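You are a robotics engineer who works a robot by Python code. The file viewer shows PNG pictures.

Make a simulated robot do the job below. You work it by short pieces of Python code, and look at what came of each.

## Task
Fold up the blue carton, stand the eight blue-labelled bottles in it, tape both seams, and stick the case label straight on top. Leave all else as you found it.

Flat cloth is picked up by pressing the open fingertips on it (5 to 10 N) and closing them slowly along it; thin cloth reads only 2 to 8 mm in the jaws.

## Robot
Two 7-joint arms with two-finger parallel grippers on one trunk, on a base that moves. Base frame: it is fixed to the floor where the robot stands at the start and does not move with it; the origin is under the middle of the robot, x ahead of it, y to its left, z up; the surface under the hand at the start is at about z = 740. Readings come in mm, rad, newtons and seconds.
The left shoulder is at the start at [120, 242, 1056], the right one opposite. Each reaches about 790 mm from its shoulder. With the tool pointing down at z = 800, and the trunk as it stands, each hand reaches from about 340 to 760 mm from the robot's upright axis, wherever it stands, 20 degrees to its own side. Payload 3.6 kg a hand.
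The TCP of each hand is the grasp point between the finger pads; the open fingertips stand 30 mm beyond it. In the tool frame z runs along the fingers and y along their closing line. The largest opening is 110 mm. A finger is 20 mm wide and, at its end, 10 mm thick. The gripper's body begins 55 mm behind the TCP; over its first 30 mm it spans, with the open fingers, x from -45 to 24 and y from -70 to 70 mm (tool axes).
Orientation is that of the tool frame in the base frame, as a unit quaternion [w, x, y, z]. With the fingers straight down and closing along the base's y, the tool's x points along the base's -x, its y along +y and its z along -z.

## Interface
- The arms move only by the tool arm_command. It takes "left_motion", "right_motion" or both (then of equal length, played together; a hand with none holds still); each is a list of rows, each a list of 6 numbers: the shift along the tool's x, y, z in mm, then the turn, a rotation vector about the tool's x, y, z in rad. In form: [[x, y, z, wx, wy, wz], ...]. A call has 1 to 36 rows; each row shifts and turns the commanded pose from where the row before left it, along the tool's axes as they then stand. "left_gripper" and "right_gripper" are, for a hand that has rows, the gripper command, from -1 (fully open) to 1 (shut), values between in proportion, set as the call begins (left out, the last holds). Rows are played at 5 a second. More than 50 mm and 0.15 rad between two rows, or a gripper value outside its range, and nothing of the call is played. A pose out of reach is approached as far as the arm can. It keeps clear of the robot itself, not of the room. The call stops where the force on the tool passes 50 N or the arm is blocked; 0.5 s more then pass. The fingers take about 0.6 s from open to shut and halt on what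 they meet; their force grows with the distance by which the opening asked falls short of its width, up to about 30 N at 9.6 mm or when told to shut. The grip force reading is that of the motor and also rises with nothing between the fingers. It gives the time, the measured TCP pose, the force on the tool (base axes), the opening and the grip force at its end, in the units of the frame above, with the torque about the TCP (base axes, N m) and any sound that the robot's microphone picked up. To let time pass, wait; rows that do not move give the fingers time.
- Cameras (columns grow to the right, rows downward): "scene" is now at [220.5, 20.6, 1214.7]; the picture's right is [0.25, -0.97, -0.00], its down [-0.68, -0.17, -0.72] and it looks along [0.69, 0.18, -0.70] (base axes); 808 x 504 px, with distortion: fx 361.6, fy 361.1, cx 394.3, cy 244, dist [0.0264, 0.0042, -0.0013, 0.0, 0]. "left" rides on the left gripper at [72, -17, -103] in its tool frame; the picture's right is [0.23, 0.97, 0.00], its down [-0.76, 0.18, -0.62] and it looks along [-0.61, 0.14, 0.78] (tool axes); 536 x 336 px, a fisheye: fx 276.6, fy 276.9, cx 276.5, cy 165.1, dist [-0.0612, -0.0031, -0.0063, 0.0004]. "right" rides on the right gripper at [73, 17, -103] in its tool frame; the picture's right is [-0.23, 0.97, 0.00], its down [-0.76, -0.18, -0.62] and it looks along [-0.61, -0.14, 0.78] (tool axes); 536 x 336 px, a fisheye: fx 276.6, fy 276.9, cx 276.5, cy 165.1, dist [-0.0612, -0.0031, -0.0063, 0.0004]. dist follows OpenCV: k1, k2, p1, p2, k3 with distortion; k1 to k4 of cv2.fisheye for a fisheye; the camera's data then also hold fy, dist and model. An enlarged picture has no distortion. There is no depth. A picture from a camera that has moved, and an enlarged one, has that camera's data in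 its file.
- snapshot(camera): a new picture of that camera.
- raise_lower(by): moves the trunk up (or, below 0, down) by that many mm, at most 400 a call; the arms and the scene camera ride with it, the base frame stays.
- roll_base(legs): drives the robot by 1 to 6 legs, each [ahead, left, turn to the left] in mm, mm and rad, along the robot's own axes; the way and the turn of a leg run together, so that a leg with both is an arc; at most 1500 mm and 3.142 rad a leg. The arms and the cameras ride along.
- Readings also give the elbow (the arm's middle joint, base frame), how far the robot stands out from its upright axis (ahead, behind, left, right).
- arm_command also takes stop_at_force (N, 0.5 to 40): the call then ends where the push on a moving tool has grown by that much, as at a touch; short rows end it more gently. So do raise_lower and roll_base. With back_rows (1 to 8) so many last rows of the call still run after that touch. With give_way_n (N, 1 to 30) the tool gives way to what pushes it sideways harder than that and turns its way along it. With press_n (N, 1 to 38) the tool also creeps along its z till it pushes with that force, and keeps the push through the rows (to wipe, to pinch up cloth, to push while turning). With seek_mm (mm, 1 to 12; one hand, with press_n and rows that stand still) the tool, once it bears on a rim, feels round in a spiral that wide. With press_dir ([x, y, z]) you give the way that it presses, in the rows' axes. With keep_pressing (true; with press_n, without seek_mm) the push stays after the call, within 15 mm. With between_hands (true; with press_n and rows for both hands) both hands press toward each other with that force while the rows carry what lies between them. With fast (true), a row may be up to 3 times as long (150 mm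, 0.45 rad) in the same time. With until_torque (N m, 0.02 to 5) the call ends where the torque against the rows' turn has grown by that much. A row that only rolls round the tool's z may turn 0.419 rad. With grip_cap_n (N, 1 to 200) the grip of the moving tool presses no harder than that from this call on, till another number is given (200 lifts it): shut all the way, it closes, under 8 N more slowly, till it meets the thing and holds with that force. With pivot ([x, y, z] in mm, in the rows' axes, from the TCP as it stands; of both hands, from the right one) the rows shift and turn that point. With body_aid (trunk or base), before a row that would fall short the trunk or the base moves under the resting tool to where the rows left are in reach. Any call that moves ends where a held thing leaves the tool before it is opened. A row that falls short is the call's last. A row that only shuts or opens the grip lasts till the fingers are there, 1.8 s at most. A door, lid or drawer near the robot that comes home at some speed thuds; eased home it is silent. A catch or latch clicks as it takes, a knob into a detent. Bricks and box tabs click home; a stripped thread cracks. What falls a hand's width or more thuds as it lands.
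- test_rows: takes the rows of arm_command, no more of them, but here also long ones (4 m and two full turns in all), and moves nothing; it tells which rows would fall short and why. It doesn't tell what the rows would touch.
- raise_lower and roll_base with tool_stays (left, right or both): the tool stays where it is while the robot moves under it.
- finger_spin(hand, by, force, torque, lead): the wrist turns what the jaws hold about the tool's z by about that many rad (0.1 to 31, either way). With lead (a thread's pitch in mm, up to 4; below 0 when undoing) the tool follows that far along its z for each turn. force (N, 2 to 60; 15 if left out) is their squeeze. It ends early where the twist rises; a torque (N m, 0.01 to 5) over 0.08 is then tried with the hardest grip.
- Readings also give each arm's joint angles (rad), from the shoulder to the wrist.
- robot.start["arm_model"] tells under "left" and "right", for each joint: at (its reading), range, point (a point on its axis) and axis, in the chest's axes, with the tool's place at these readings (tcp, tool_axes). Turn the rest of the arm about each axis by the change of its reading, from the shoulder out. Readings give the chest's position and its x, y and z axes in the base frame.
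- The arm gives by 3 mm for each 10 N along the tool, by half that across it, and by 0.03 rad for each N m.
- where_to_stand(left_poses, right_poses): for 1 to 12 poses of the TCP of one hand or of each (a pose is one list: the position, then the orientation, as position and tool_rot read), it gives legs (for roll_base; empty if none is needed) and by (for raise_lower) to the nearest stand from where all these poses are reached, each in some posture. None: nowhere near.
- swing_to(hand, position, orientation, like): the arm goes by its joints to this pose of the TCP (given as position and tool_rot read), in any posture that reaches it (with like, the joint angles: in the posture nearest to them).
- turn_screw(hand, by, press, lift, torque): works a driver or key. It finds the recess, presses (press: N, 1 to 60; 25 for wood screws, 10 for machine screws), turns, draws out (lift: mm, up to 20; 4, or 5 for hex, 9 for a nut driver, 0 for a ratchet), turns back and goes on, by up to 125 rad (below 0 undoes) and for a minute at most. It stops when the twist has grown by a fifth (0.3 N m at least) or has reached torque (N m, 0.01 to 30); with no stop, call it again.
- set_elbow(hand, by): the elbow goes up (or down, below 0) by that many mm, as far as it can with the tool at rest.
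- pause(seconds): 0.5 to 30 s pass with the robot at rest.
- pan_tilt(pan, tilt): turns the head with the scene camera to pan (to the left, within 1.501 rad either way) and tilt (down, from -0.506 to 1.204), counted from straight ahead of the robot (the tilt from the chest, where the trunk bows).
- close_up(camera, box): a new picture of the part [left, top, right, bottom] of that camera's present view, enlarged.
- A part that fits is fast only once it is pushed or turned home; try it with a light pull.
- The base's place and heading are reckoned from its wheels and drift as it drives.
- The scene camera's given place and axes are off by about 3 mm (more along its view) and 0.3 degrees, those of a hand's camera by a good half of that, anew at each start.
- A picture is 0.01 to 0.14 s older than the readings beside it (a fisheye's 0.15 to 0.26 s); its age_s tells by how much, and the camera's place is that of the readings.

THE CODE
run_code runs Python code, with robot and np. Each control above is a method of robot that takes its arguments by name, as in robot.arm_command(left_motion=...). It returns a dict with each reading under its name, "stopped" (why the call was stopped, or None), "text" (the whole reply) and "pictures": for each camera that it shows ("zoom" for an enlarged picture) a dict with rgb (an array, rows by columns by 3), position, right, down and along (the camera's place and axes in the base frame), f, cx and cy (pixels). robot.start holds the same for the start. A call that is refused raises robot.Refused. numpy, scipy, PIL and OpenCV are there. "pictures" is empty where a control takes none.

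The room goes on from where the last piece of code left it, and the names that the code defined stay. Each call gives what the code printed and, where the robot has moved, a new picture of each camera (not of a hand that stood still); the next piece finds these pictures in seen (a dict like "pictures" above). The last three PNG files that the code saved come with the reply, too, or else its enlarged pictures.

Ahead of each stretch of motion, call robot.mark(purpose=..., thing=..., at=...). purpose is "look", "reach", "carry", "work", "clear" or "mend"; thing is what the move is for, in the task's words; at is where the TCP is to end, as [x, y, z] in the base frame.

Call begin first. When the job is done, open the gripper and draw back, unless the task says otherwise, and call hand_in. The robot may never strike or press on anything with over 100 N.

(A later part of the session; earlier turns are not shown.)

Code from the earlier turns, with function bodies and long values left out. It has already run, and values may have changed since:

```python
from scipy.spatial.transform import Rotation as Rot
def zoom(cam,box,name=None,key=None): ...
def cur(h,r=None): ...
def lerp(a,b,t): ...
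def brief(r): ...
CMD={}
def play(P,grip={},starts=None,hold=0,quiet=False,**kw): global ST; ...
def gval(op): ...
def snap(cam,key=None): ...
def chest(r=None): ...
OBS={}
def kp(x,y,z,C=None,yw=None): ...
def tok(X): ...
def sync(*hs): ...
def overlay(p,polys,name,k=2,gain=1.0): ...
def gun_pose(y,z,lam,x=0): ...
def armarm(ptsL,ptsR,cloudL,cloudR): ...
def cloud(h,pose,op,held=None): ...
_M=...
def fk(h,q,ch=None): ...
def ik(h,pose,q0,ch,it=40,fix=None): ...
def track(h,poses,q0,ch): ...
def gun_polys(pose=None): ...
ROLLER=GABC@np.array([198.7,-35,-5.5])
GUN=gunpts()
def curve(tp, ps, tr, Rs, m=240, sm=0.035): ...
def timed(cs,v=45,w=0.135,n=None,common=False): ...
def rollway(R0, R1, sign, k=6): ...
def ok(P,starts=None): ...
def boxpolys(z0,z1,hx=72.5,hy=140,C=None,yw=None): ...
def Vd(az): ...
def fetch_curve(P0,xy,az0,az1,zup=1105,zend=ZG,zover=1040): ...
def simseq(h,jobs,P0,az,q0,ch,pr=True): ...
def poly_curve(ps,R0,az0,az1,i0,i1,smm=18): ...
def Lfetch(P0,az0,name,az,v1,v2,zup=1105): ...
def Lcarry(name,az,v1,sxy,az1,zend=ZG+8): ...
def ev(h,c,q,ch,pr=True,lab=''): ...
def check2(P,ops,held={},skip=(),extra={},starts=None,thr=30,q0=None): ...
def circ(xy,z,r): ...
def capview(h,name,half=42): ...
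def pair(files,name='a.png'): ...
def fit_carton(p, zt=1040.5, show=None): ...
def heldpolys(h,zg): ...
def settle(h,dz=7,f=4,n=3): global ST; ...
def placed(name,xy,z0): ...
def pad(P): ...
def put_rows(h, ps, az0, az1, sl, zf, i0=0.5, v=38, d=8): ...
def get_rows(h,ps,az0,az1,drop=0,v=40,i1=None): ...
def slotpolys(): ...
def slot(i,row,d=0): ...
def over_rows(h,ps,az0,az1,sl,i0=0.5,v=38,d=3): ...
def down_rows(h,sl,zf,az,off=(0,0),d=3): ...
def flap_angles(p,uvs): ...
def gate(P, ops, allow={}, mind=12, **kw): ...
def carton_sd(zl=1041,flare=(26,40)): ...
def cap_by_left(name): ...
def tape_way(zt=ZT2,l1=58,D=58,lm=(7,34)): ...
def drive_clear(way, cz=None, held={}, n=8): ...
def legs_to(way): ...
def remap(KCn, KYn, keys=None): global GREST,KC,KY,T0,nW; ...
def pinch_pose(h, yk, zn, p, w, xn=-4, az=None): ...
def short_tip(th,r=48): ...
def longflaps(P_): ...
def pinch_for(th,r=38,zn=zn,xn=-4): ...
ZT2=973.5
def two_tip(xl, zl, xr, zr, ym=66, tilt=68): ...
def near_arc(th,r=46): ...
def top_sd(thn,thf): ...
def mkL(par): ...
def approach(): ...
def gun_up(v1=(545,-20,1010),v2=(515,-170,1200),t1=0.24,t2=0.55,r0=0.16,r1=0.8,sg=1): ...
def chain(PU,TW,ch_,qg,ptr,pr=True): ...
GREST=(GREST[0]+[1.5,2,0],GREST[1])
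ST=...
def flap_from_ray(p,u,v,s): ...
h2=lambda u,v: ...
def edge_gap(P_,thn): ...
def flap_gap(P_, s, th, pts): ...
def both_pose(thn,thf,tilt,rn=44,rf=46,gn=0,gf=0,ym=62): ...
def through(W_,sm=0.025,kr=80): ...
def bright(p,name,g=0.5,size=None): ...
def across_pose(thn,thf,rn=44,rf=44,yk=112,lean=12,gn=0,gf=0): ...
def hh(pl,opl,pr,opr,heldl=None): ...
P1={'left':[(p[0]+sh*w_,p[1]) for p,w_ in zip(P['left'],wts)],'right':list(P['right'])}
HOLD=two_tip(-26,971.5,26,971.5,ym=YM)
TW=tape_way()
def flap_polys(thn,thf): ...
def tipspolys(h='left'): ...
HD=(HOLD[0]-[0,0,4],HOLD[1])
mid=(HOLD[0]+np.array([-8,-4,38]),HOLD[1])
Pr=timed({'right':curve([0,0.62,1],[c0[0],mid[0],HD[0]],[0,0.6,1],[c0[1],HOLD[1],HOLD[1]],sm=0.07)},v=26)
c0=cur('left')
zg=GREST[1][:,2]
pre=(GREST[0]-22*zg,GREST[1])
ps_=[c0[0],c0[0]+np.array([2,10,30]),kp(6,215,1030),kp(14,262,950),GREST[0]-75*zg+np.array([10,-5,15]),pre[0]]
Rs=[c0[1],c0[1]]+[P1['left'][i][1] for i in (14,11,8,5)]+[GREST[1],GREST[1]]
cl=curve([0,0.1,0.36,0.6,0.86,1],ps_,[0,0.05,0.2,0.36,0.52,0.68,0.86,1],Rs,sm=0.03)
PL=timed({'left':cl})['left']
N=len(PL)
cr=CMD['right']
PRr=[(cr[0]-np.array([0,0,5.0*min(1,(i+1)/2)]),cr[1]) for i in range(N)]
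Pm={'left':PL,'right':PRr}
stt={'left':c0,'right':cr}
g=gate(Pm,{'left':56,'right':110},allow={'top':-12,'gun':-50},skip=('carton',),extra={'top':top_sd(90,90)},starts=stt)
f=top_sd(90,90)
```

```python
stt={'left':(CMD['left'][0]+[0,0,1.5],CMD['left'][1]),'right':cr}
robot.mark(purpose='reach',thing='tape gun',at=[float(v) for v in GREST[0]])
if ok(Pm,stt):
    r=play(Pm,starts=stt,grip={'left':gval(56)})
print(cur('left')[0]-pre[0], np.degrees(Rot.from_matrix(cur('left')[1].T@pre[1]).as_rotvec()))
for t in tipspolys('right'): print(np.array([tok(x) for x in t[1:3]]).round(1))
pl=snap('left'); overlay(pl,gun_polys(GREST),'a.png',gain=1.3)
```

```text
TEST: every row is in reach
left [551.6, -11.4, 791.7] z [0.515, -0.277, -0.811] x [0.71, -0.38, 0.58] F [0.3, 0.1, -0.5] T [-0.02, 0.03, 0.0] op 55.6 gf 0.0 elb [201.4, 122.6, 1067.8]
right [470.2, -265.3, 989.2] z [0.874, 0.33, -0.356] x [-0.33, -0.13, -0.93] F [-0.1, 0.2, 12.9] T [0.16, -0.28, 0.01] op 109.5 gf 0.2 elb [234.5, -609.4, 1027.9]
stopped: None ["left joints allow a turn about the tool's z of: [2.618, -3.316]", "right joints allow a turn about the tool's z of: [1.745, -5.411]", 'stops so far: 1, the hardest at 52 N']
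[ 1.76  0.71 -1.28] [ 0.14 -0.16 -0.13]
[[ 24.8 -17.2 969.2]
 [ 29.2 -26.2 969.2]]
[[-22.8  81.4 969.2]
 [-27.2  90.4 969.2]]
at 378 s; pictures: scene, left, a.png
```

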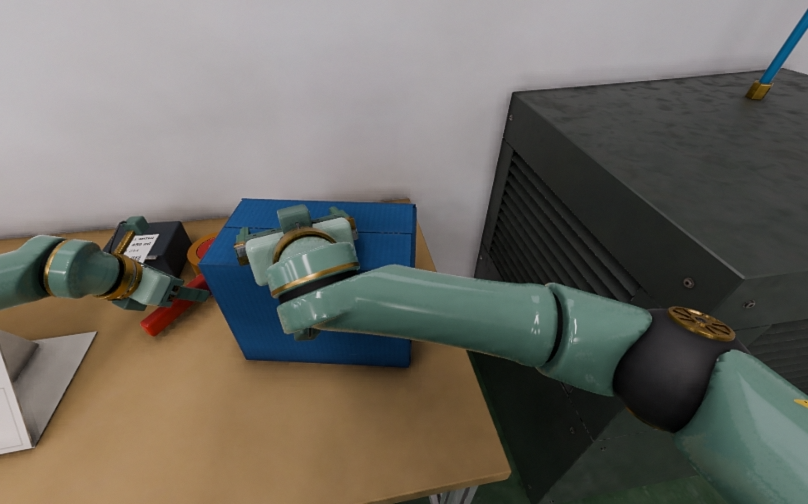

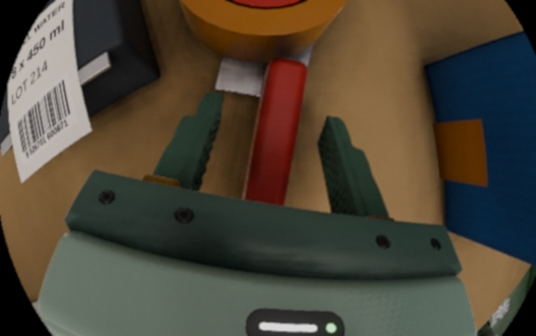

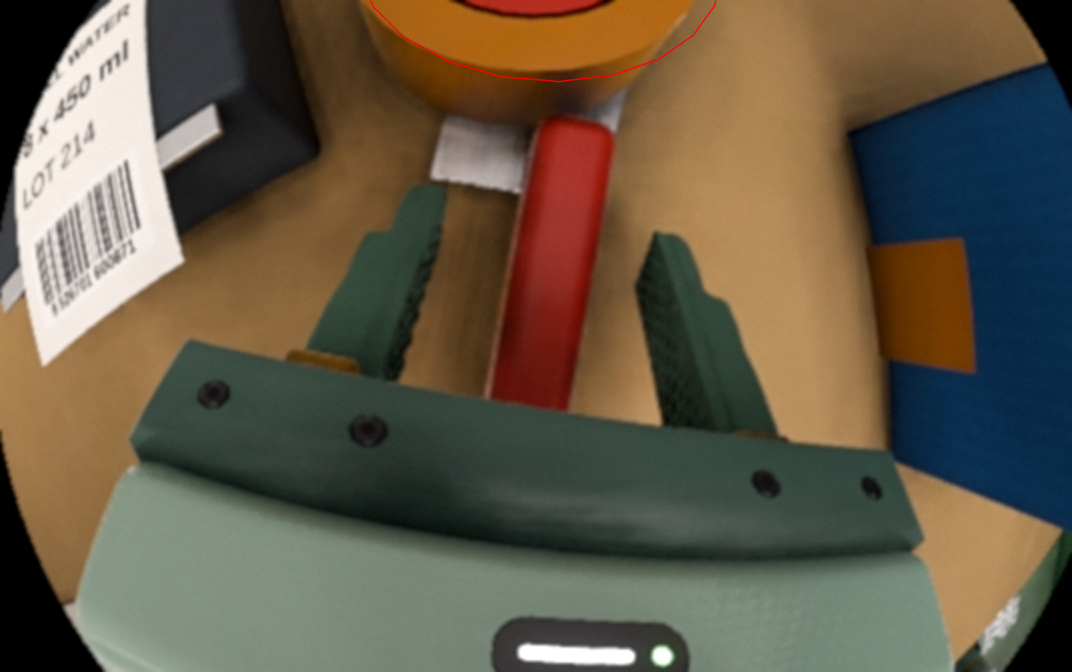

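```python
za=zoom('left',[0,0,190,190],'a.png','lab_a')
z1=zoom('scene',[370,185,440,280],None,'topR'); z2=zoom('scene',[185,185,275,280],None,'topL')
pol=flap_polys(90,90)+boxpolys(740,970)
overlay(z1,pol,'b.png',k=2,gain=1.8); overlay(z2,pol,'c.png',k=2,gain=1.8)
```

```text
at 378 s; pictures: a.png, b.png, c.png
```

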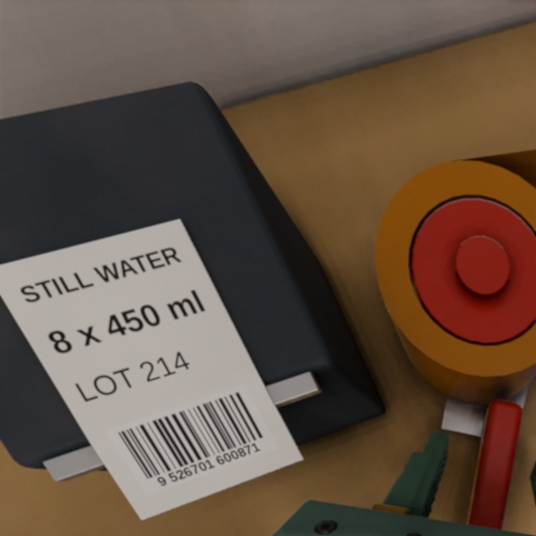

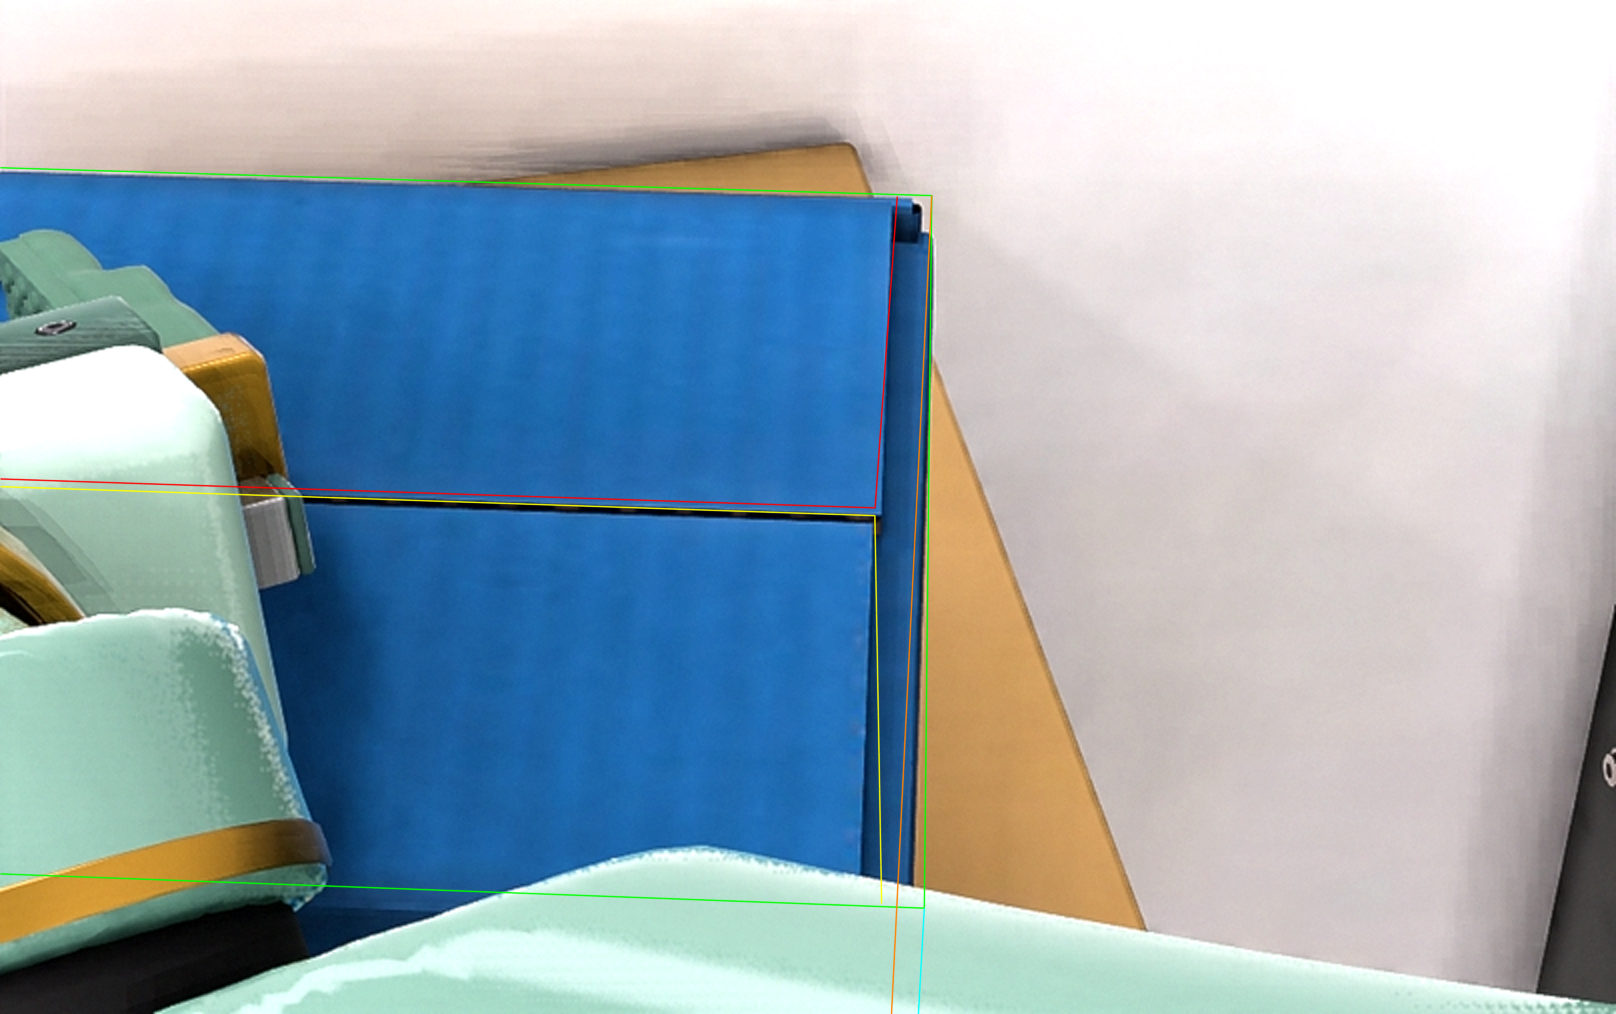

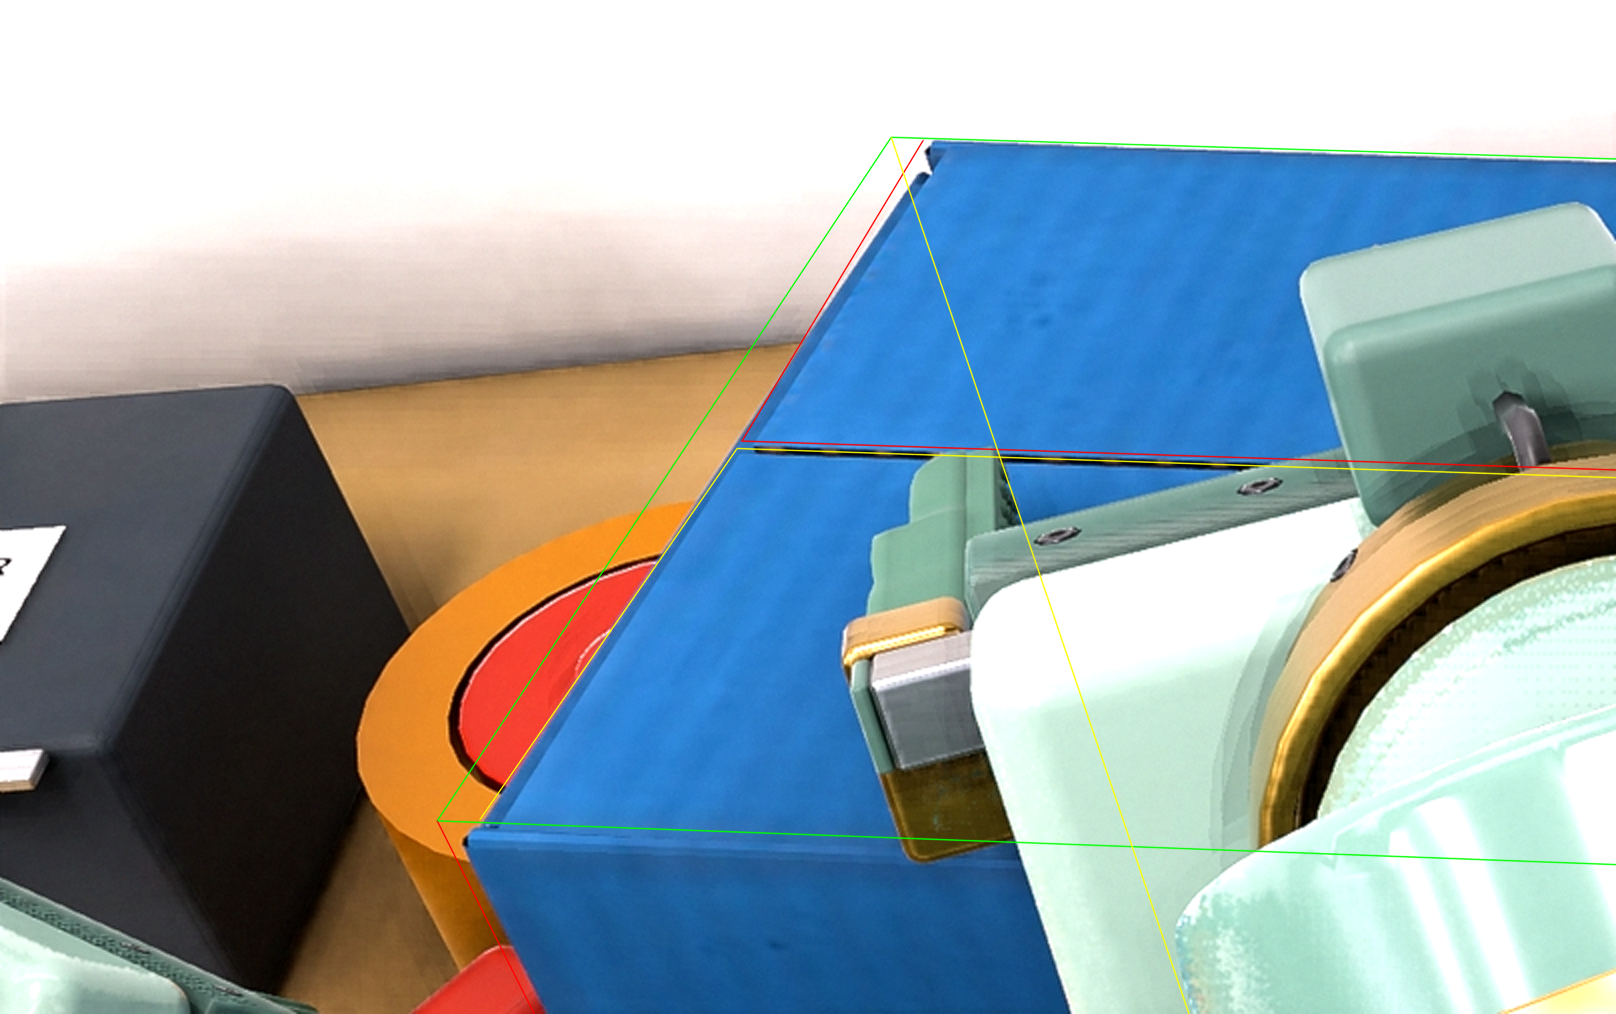

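```python
ch=chest()
print(_M['left']['rg'].T)
ptr=fk('right',ST['right_joint angles'],ch)[2]
HOLD=cur('right')
for v1,v2 in (((545,-20,1020),(530,-170,1262)),((560,-20,1040),(560,-170,1290)),((570,-20,1040),(585,-190,1280))):
    PU=timed({'left':gun_up(v1=v1,v2=v2)})['left']
    Q1,PT1,E1,mg1,dq1=track('left',PU,np.array(ST['left_joint angles']),ch)
    cr_=cloud('right',HOLD,110)
    A_=np.array([armarm(pt,ptr,cloud('left',p,22,GUN),cr_) for p,pt in zip(PU,PT1)])
    print(len(PU),E1,mg1,dq1,A_.min(0),A_.argmin(0),Q1[-1],PT1[-1][3].round())
Q,PT,E,mg,dq=track('left',TW,Q1[-1],ch)
for i in range(len(TW)): print(i,tok(TW[i][0]+TW[i][1]@ROLLER).round(),Q[i],PT[i][3].round())
```

```text
[[-1.15 -0.4  -2.57  0.03 -2.86 -2.86 -3.  ]
 [ 2.97  2.57  2.57  2.51  2.86  2.86  3.  ]]
31 0.04096365921479146 0.17165404558789987 0.13900437458307946 [98 86 41 15] [30 30 30 22] [ 2.22  0.01 -1.78  1.57 -2.69  1.92 -2.11] [ 320. -234. 1256.]
31 0.036556721884984836 0.1917866776883086 0.13947806450315337 [98 88 41 30] [30 30 30 23] [ 2.23  0.01 -1.79  1.57 -2.67  1.9  -2.09] [ 318. -234. 1259.]
31 0.03293159020861085 0.21378528823634158 0.14178473539729713 [98 89 41 41] [30 30 30 23] [ 2.24  0.   -1.81  1.57 -2.65  1.88 -2.08] [ 316. -235. 1263.]
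0 [  -0. -160.  916.] [ 2.25  0.05 -1.81  1.63 -2.65  1.88 -2.07] [ 320. -220. 1265.]
1 [   0. -155.  916.] [ 2.25  0.07 -1.81  1.65 -2.65  1.88 -2.06] [ 320. -216. 1266.]
2 [   0. -150.  916.] [ 2.26  0.08 -1.82  1.67 -2.65  1.88 -2.06] [ 321. -211. 1267.]
3 [   0. -150.  934.] [ 2.28  0.09 -1.79  1.64 -2.64  1.9  -2.11] [ 318. -209. 1274.]
4 [   0. -150.  954.] [ 2.31  0.09 -1.76  1.62 -2.62  1.91 -2.15] [ 314. -207. 1282.]
5 [   0. -151.  970.] [ 2.32  0.12 -1.73  1.63 -2.6   1.91 -2.16] [ 313. -197. 1287.]
6 [  -0. -152.  986.] [ 2.34  0.15 -1.7   1.63 -2.59  1.91 -2.17] [ 312. -187. 1292.]
7 [   0. -144.  985.] [ 2.33  0.2  -1.69  1.68 -2.6   1.9  -2.15] [ 315. -171. 1290.]
8 [   0. -135.  984.] [ 2.33  0.26 -1.68  1.73 -2.6   1.89 -2.13] [ 318. -154. 1288.]
9 [  -0. -110.  984.] [ 2.32  0.4  -1.65  1.86 -2.61  1.87 -2.1 ] [ 321. -111. 1281.]
10 [ -0. -85. 984.] [ 2.3   0.54 -1.62  1.96 -2.61  1.83 -2.08] [ 319.  -68. 1269.]
11 [ -0. -57. 983.] [ 2.25  0.75 -1.55  2.08 -2.59  1.75 -2.05] [ 308.   -8. 1241.]
12 [ -0. -30. 984.] [ 2.17  0.96 -1.47  2.16 -2.54  1.63 -2.03] [ 286.   46. 1209.]
13 [ -0.  -2. 984.] [ 2.08  1.16 -1.39  2.2  -2.44  1.46 -2.03] [ 251.   92. 1178.]
14 [ -0.  25. 983.] [ 1.99  1.36 -1.33  2.21 -2.29  1.25 -2.04] [ 207.  127. 1155.]
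15 [ -0.  52. 984.] [ 1.92  1.52 -1.31  2.17 -2.1   1.03 -2.09] [ 165.  149. 1142.]
16 [ -0.  80. 984.] [ 1.87  1.64 -1.34  2.1  -1.86  0.84 -2.21] [ 128.  161. 1135.]
17 [  0. 110. 984.] [ 1.85  1.74 -1.39  2.   -1.53  0.7  -2.45] [ 100.  167. 1131.]
18 [  0. 140. 985.] [ 1.88  1.79 -1.5   1.88 -1.16  0.66 -2.77] [  84.  169. 1125.]
19 [  0. 145. 981.] [ 1.89  1.79 -1.52  1.86 -1.14  0.66 -2.81] [  83.  169. 1124.]
20 [ -0. 151. 978.] [ 1.91  1.8  -1.54  1.84 -1.11  0.67 -2.85] [  82.  169. 1123.]
21 [ -0. 150. 963.] [ 1.92  1.8  -1.6   1.85 -1.08  0.63 -2.89] [  81.  169. 1120.]
22 [ -0. 150. 949.] [ 1.96  1.81 -1.67  1.86 -1.05  0.6  -2.92] [  80.  169. 1116.]
23 [ -0. 150. 932.] [ 2.04  1.81 -1.79  1.86 -1.04  0.57 -2.95] [  79.  169. 1109.]
24 [ -0. 150. 916.] [ 2.18  1.83 -1.95  1.86 -1.07  0.57 -2.97] [  79.  168. 1096.]
25 [ -0. 150. 916.] [ 1.17  1.83 -1.03  1.97 -1.08  0.39 -2.8 ] [  85.  166. 1171.]
26 [ -0. 150. 916.] [ 0.74  1.92 -0.59  2.06 -1.5   0.36 -2.37] [  95.  154. 1217.]
27 [  0. 165. 921.] [ 0.81  1.91 -0.65  2.02 -1.37  0.4  -2.53] [  89.  157. 1213.]
28 [  0. 180. 926.] [ 0.89  1.9  -0.7   1.98 -1.28  0.45 -2.67] [  85.  159. 1207.]
29 [  0. 192. 972.] [ 0.76  1.94 -0.4   1.96 -1.42  0.64 -2.61] [  88.  152. 1229.]
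30 [  -0.  205. 1018.] [ 0.6   1.99 -0.11  1.91 -1.48  0.83 -2.64] [  95.  141. 1254.]
at 378 s; pictures: none, as the robot has not moved
```

```python
def swivel(h,pose,q,ch,n=70,step=0.05):
    rg=_M[h]['rg']; out=[]
    for sg in (1,-1):
        qq=np.array(q,float); prev=None; L_=[]
        for _ in range(n):
            p,R,pts,ax=fk(h,qq,ch); J=np.vstack([np.cross(ax,p-pts).T/300,ax.T]); nv=np.linalg.svd(J)[2][-1]
            if prev is None:
                nv=nv*sg*np.sign(fk(h,qq+0.02*nv,ch)[2][3][2]-pts[3][2])
            elif nv@prev<0: nv=-nv
            prev=nv; q2,e,r_,pts=ik(h,pose,qq+step*nv,ch)
            m=np.minimum(q2-rg[:,0],rg[:,1]-q2).min()
            if e>1 or m<0.01: break
            qq=q2; L_.append((qq,pts[3],m))
        out=(L_[::-1]+out) if sg==-1 else out+L_
    return out
for i in (0,6,10,14,18,20,24,26):
    sw=swivel('left',TW[i],Q[i],ch)
    print(i,len(sw))
    for q,e,m in sw[::max(1,len(sw)//6)]+[sw[-1]]: print('    ',q,e.round(),round(m,2))
```

```text
0 44
     [ 2.15  0.07 -1.7   1.63 -2.82  2.02 -2.19] [ 332. -218. 1239.] 0.04
     [ 2.29  0.04 -1.85  1.63 -2.6   1.83 -2.02] [ 314. -222. 1274.] 0.27
     [ 2.41 -0.   -1.99  1.63 -2.4   1.66 -1.89] [ 293. -230. 1303.] 0.4
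     [ 2.53 -0.07 -2.12  1.63 -2.21  1.47 -1.78] [ 267. -242. 1329.] 0.33
     [ 2.65 -0.15 -2.26  1.63 -2.01  1.28 -1.68] [ 236. -259. 1350.] 0.25
     [ 2.76 -0.25 -2.39  1.63 -1.81  1.09 -1.62] [ 203. -280. 1363.] 0.15
     [ 2.86 -0.37 -2.51  1.63 -1.59  0.9  -1.59] [ 168. -303. 1369.] 0.03
     [ 2.87 -0.39 -2.53  1.63 -1.56  0.87 -1.59] [ 163. -307. 1369.] 0.02
6 45
     [ 2.19  0.16 -1.52  1.63 -2.85  2.12 -2.36] [ 332. -190. 1254.] 0.01
     [ 2.3   0.16 -1.66  1.63 -2.65  1.96 -2.21] [ 317. -187. 1283.] 0.21
     [ 2.44  0.13 -1.82  1.63 -2.42  1.76 -2.06] [ 295. -189. 1316.] 0.44
     [ 2.57  0.09 -1.97  1.63 -2.23  1.58 -1.95] [ 270. -195. 1343.] 0.4
     [ 2.69  0.03 -2.12  1.63 -2.03  1.39 -1.86] [ 241. -206. 1367.] 0.27
     [ 2.81 -0.06 -2.26  1.63 -1.83  1.2  -1.79] [ 209. -222. 1385.] 0.16
     [ 2.92 -0.16 -2.4   1.63 -1.62  1.01 -1.76] [ 175. -244. 1396.] 0.05
     [ 2.94 -0.19 -2.44  1.63 -1.55  0.96 -1.76] [ 165. -250. 1398.] 0.02
10 42
     [ 2.1   0.53 -1.39  1.96 -2.84  2.06 -2.29] [ 340.  -76. 1224.] 0.02
     [ 2.24  0.54 -1.55  1.96 -2.68  1.9  -2.14] [ 326.  -69. 1255.] 0.19
     [ 2.41  0.53 -1.75  1.96 -2.5   1.71 -1.98] [ 305.  -67. 1292.] 0.36
     [ 2.56  0.5  -1.92  1.96 -2.35  1.53 -1.85] [ 283.  -71. 1323.] 0.41
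     [ 2.7   0.44 -2.09  1.96 -2.21  1.35 -1.74] [ 257.  -81. 1354.] 0.27
     [ 2.84  0.35 -2.26  1.96 -2.06  1.15 -1.63] [ 227.  -97. 1381.] 0.13
     [ 2.94  0.25 -2.39  1.96 -1.94  0.98 -1.55] [ 199. -117. 1401.] 0.03
14 72
     [ 1.09  0.85 -0.11  2.21 -2.83  2.01 -2.66] [ 278.   41. 1018.] 0.03
     [ 1.18  1.09 -0.33  2.21 -2.58  1.7  -2.38] [ 252.   88. 1065.] 0.29
     [ 1.44  1.26 -0.69  2.21 -2.41  1.45 -2.19] [ 228.  115. 1111.] 0.31
     [ 1.8   1.34 -1.11  2.21 -2.32  1.3  -2.08] [ 213.  124. 1143.] 0.31
     [ 2.22  1.36 -1.58  2.21 -2.26  1.19 -2.  ] [ 202.  129. 1168.] 0.31
     [ 2.61  1.34 -2.01  2.21 -2.21  1.08 -1.92] [ 191.  130. 1191.] 0.31
     [ 2.95  1.28 -2.41  2.21 -2.15  0.95 -1.83] [ 178.  128. 1220.] 0.02
18 48
     [ 2.94  1.89 -2.29  1.87 -1.61  0.99 -2.68] [ 108.  155. 1048.] 0.03
     [ 2.65  1.83 -2.1   1.87 -1.47  0.87 -2.69] [  98.  163. 1074.] 0.31
     [ 2.36  1.8  -1.88  1.87 -1.35  0.77 -2.71] [  91.  167. 1096.] 0.29
     [ 2.06  1.79 -1.64  1.88 -1.24  0.7  -2.75] [  87.  169. 1114.] 0.26
     [ 1.74  1.79 -1.38  1.88 -1.1   0.62 -2.8 ] [  83.  169. 1134.] 0.2
     [ 1.46  1.81 -1.17  1.88 -0.95  0.56 -2.88] [  81.  168. 1153.] 0.12
     [ 1.23  1.84 -1.    1.88 -0.79  0.51 -2.98] [  79.  166. 1172.] 0.02
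20 42
     [ 2.93  1.91 -2.28  1.84 -1.58  1.   -2.74] [ 105.  155. 1045.] 0.04
     [ 2.67  1.85 -2.12  1.84 -1.44  0.88 -2.75] [  96.  162. 1069.] 0.25
     [ 2.42  1.82 -1.94  1.84 -1.33  0.8  -2.78] [  90.  166. 1089.] 0.23
     [ 2.16  1.8  -1.74  1.84 -1.22  0.73 -2.81] [  86.  168. 1106.] 0.19
     [ 1.87  1.8  -1.51  1.84 -1.1   0.66 -2.86] [  82.  169. 1125.] 0.14
     [ 1.62  1.81 -1.32  1.84 -0.98  0.6  -2.92] [  80.  169. 1141.] 0.08
     [ 1.42  1.82 -1.16  1.84 -0.85  0.56 -2.99] [  79.  168. 1156.] 0.01
24 23
     [ 2.93  2.01 -2.4   1.86 -1.58  0.92 -2.83] [  91.  146. 1013.] 0.04
     [ 2.83  1.97 -2.36  1.86 -1.5   0.85 -2.84] [  87.  152. 1027.] 0.13
     [ 2.73  1.94 -2.31  1.86 -1.42  0.79 -2.85] [  85.  157. 1041.] 0.16
     [ 2.63  1.91 -2.25  1.86 -1.35  0.73 -2.86] [  82.  160. 1053.] 0.14
     [ 2.53  1.88 -2.19  1.86 -1.28  0.69 -2.88] [  81.  163. 1065.] 0.12
     [ 2.43  1.86 -2.12  1.86 -1.22  0.64 -2.9 ] [  80.  165. 1075.] 0.1
     [ 2.32  1.84 -2.05  1.86 -1.15  0.61 -2.93] [  79.  167. 1085.] 0.07
     [ 2.22  1.83 -1.97  1.86 -1.09  0.58 -2.96] [  79.  168. 1093.] 0.04
     [ 2.15  1.82 -1.92  1.86 -1.04  0.56 -2.98] [  79.  168. 1099.] 0.02
26 84
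     [ 2.93  1.82 -2.37  2.06 -1.99  1.02 -2.54] [ 118.  157. 1067.] 0.04
     [ 2.41  1.74 -1.95  2.06 -1.89  0.86 -2.47] [ 108.  164. 1103.] 0.45
     [ 1.89  1.73 -1.5   2.06 -1.82  0.75 -2.43] [ 103.  166. 1127.] 0.45
     [ 1.38  1.76 -1.05  2.06 -1.74  0.64 -2.4 ] [  99.  166. 1153.] 0.45
     [ 0.87  1.86 -0.67  2.06 -1.59  0.44 -2.36] [  95.  160. 1198.] 0.45
     [ 0.53  2.05 -0.51  2.06 -1.12  0.17 -2.56] [  97.  137. 1261.] 0.44
     [ 0.46  2.12 -0.5   2.06 -0.64  0.1  -2.98] [ 100.  127. 1279.] 0.03
at 378 s; pictures: none, as the robot has not moved
```

```python
sync('left')
robot.mark(purpose='reach',thing='tape gun',at=[float(v) for v in GREST[0]])
c0=cur('left'); Pg={'left':[lerp(c0,GREST,t) for t in (0.6,1.0)]}
r=play(Pg,quiet=True); print(r['left_position'],r['left_force'])
r=robot.arm_command(left_motion=[[0]*6]*3,left_gripper=1.0); ST=r; brief(r)
pl=snap('left'); overlay(pl,gun_polys(),'a.png',gain=1.3)
z=zoom('left',[150,-0,400,250],None,'gun_g2'); overlay(z,gun_polys(),'b.png',gain=1.3)
```

```text
[561.7, -19.1, 774.2] [0.0, 0.7, -0.1]
left [561.4, -19.3, 774.3] z [0.515, -0.277, -0.811] x [0.71, -0.38, 0.58] F [0.2, -0.3, -0.5] T [0.0, 0.02, -0.03] op 21.9 gf 29.6 elb [216.5, 115.7, 1058.7]
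right [470.2, -265.3, 989.2] z [0.874, 0.33, -0.356] x [-0.33, -0.13, -0.93] F [0.2, -0.3, 13.0] T [0.18, -0.32, -0.03] op 109.5 gf 0.1 elb [234.5, -609.4, 1027.9]
stopped: None ["left joints allow a turn about the tool's z of: [2.793, -3.316]", 'stops so far: 1, the hardest at 52 N']
at 381 s; pictures: scene, left, a.png, b.png
```

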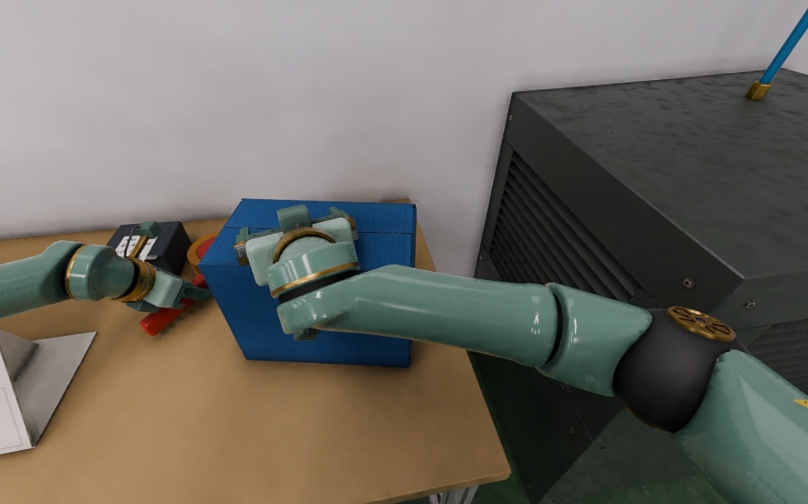

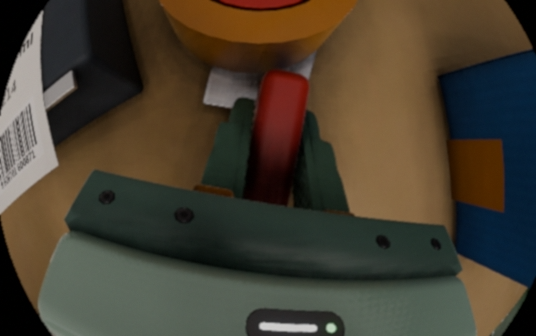

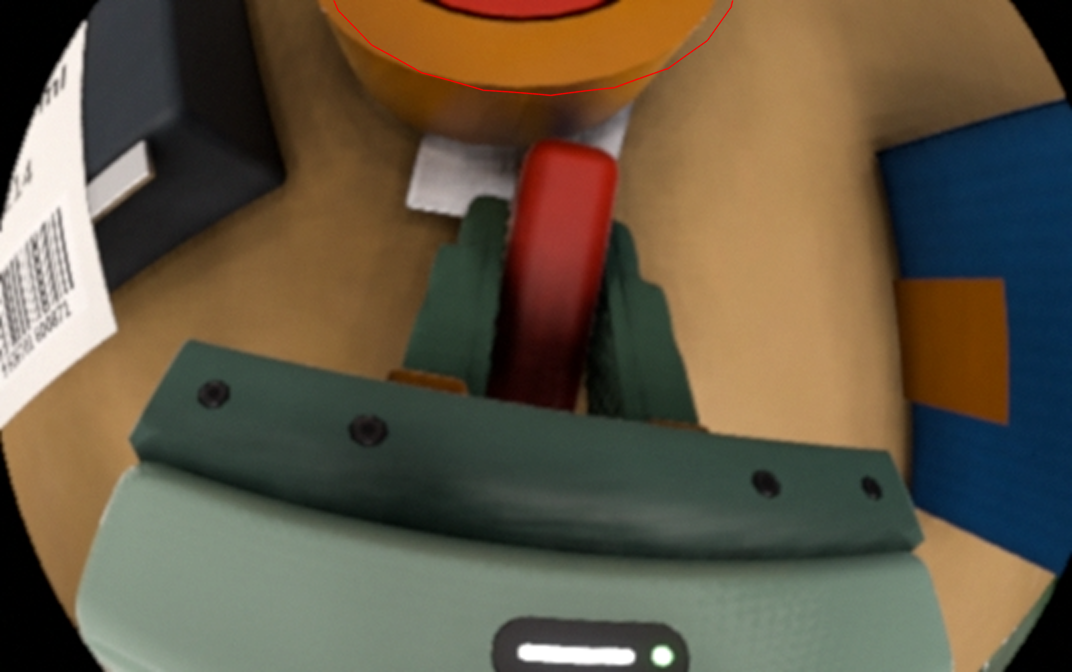

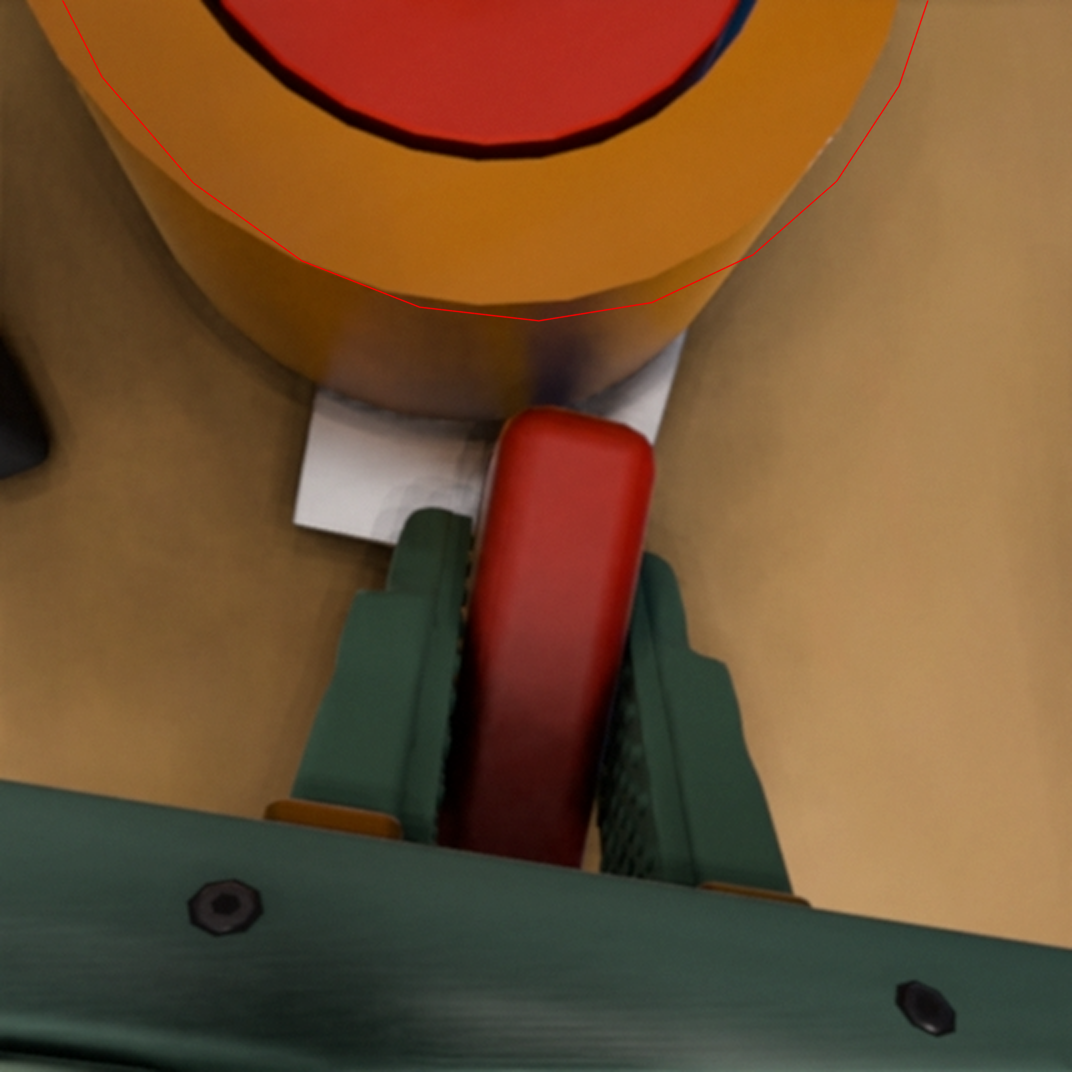

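```python
sync('left')
GRB=cur('left')
TS=gun_pose(-172,ZT2-60,-7,x=-1); THI=gun_pose(-185,ZT2+60,-7,x=-1)
PU=timed({'left':gun_up(v1=(560,-20,1040),v2=(575,-190,1283))})['left']
g=gate({'left':PU},{'left':22,'right':110},allow={},skip=('carton','gun'),extra={'top':top_sd(90,90)},held={'left':GUN},thr=60); print(g)
for i,p in enumerate(PU): print(i,p[0].round(),tok(p[0]+p[1]@ROLLER).round(),round(float(OBS['wall'](cloud('left',p,22,GUN)).min())),round(float(OBS['disp'](cloud('left',p,22,GUN)).min())),hh(p,22,HOLD,110,GUN)[0])
```

```text
left 31 rows E0 mg0.20 dq0.14 [ 2.24  0.01 -1.8   1.59 -2.66  1.89 -2.08]
arm-arm 38 30 [(('left', 'held', 'top'), (20.6, 30)), (('left', 'arm', 'card'), (37.8, 0)), (('left', 'held', 'disp'), (37.8, 0)), (('left', 'hand', 'card'), (42.5, 1)), (('left', 'hand', 'disp'), (55.7, 0))]
TEST: every row is in reach
True
0 [561. -18. 795.] [217. 165. 792.] 140 38 (158, 'body', 'fing')
1 [561. -18. 831.] [217. 165. 828.] 140 38 (147, 'body', 'fing')
2 [561. -18. 875.] [217. 165. 873.] 141 55 (138, 'body', 'fing')
3 [561. -19. 920.] [216. 163. 917.] 142 93 (131, 'body', 'fing')
4 [560. -19. 965.] [209. 154. 960.] 147 140 (133, 'body', 'fing')
5 [ 560.  -20. 1002.] [197. 139. 994.] 153 180 (141, 'body', 'fing')
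6 [ 560.  -24. 1033.] [ 185.  122. 1019.] 157 211 (150, 'body', 'fing')
7 [ 561.  -35. 1059.] [ 173.  101. 1037.] 163 239 (155, 'gun', 'fing')
8 [ 563.  -50. 1082.] [ 161.   78. 1051.] 169 265 (151, 'gun', 'fing')
9 [ 564.  -65. 1105.] [ 150.   56. 1062.] 176 289 (145, 'gun', 'fing')
10 [ 565.  -81. 1127.] [ 138.   37. 1072.] 184 314 (134, 'gun', 'fing')
11 [ 567.  -97. 1150.] [ 128.   21. 1080.] 192 339 (126, 'gun', 'fing')
12 [ 568. -113. 1173.] [ 117.    7. 1088.] 201 365 (121, 'gun', 'fing')
13 [ 570. -129. 1195.] [ 108.   -4. 1095.] 210 391 (119, 'gun', 'fing')
14 [ 571. -144. 1218.] [ 100.  -12. 1102.] 219 418 (119, 'gun', 'fing')
15 [ 572. -160. 1240.] [  93.  -17. 1110.] 228 438 (122, 'gun', 'body')
16 [ 573. -177. 1261.] [  86.  -21. 1116.] 237 456 (119, 'gun', 'body')
17 [ 570. -198. 1274.] [  78.  -27. 1115.] 251 461 (111, 'gun', 'body')
18 [ 563. -226. 1276.] [  68.  -38. 1105.] 269 464 (97, 'gun', 'body')
19 [ 553. -257. 1272.] [  56.  -51. 1090.] 290 467 (80, 'gun', 'body')
20 [ 542. -288. 1267.] [  46.  -63. 1077.] 311 471 (63, 'gun', 'body')
21 [ 532. -320. 1261.] [  37.  -74. 1065.] 330 475 (49, 'gun', 'body')
22 [ 521. -352. 1256.] [  30.  -83. 1056.] 346 481 (42, 'gun', 'body')
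23 [ 510. -383. 1251.] [  24.  -93. 1049.] 360 488 (39, 'gun', 'body')
24 [ 500. -416. 1246.] [  19. -102. 1045.] 374 496 (40, 'gun', 'body')
25 [ 487. -452. 1239.] [  15. -117. 1043.] 388 510 (49, 'gun', 'body')
26 [ 474. -494. 1232.] [   8. -148. 1038.] 402 537 (73, 'gun', 'body')
27 [ 462. -526. 1206.] [  -0. -180. 1013.] 417 557 (99, 'gun', 'body')
28 [ 462. -524. 1162.] [  -1. -178.  969.] 417 541 (98, 'gun', 'body')
29 [ 462. -520. 1126.] [  -1. -174.  933.] 416 528 (107, 'gun', 'body')
30 [ 462. -518. 1106.] [  -1. -172.  914.] 416 521 (116, 'gun', 'body')
at 381 s; pictures: scene
```

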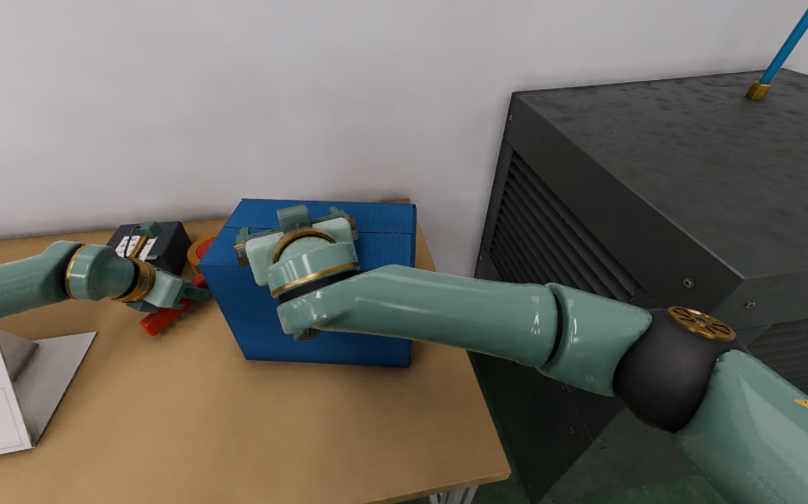

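```python
robot.mark(purpose='carry',thing='tape gun',at=[float(v) for v in TS[0]])
r=play({'left':PU[:28]})
print(r['left_joint angles'],r['right_joint angles'])
print(tok(cur('left')[0]+cur('left')[1]@ROLLER))
ps=snap('scene'); overlay(ps,gun_polys()+boxpolys(740,970)[:1],'a.png',gain=1.2)
```

```text
left [463.7, -530.5, 1207.2] z [0.822, -0.004, -0.569] x [-0.56, 0.15, -0.81] F [-1.3, 0.8, -4.3] T [0.04, -0.01, -0.02] op 21.9 gf 29.7 elb [284.9, -238.5, 1311.1]
right [470.3, -265.5, 989.2] z [0.874, 0.33, -0.356] x [-0.33, -0.13, -0.93] F [-0.6, 0.1, 13.6] T [0.17, -0.29, -0.05] op 109.5 gf 0.1 elb [233.1, -608.8, 1028.5]
stopped: None ["left joints allow a turn about the tool's z of: [0.873, -5.411]", 'stops so far: 1, the hardest at 52 N']
[2.429, -0.037, -1.754, 1.379, -2.452, 1.871, -2.276] [1.435, -0.147, -1.471, 1.555, 0.515, -1.367, 1.623]
[   0.99 -183.94 1014.37]
at 387 s; pictures: scene, left, a.png
```

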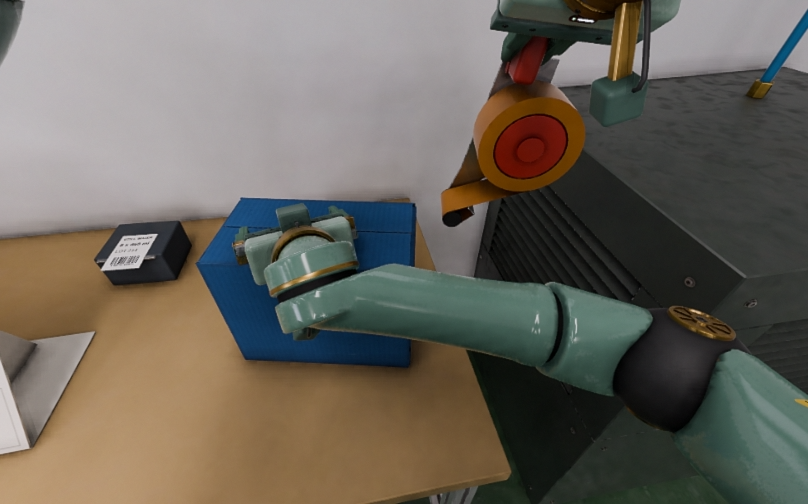

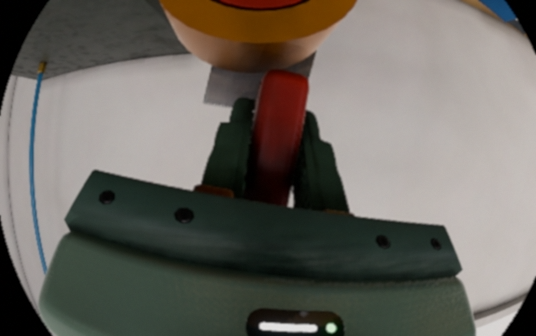

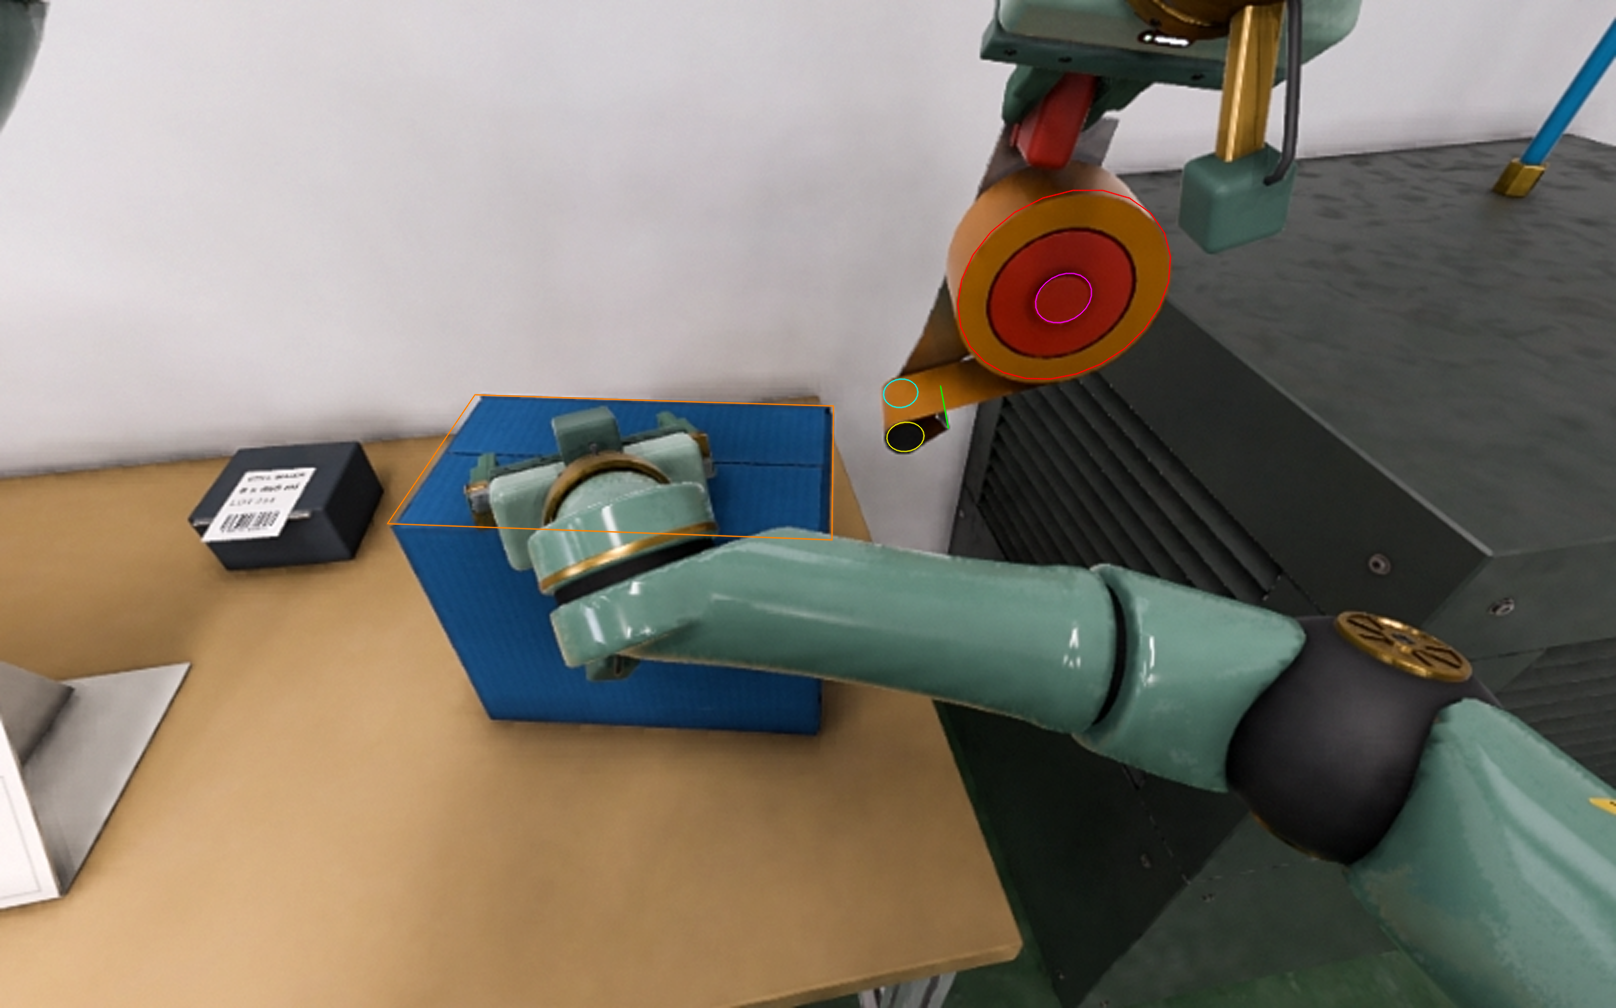

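```python
z=zoom('scene',[400,160,520,240],None,'roller2'); overlay(z,gun_polys()+boxpolys(740,970)[:1],'a.png',k=2,gain=1.5)
print(ST['left_force'],ST['left_torque'])
```

```text
[-1.3, 0.8, -4.3] [0.04, -0.01, -0.02]
at 387 s; pictures: a.png
```

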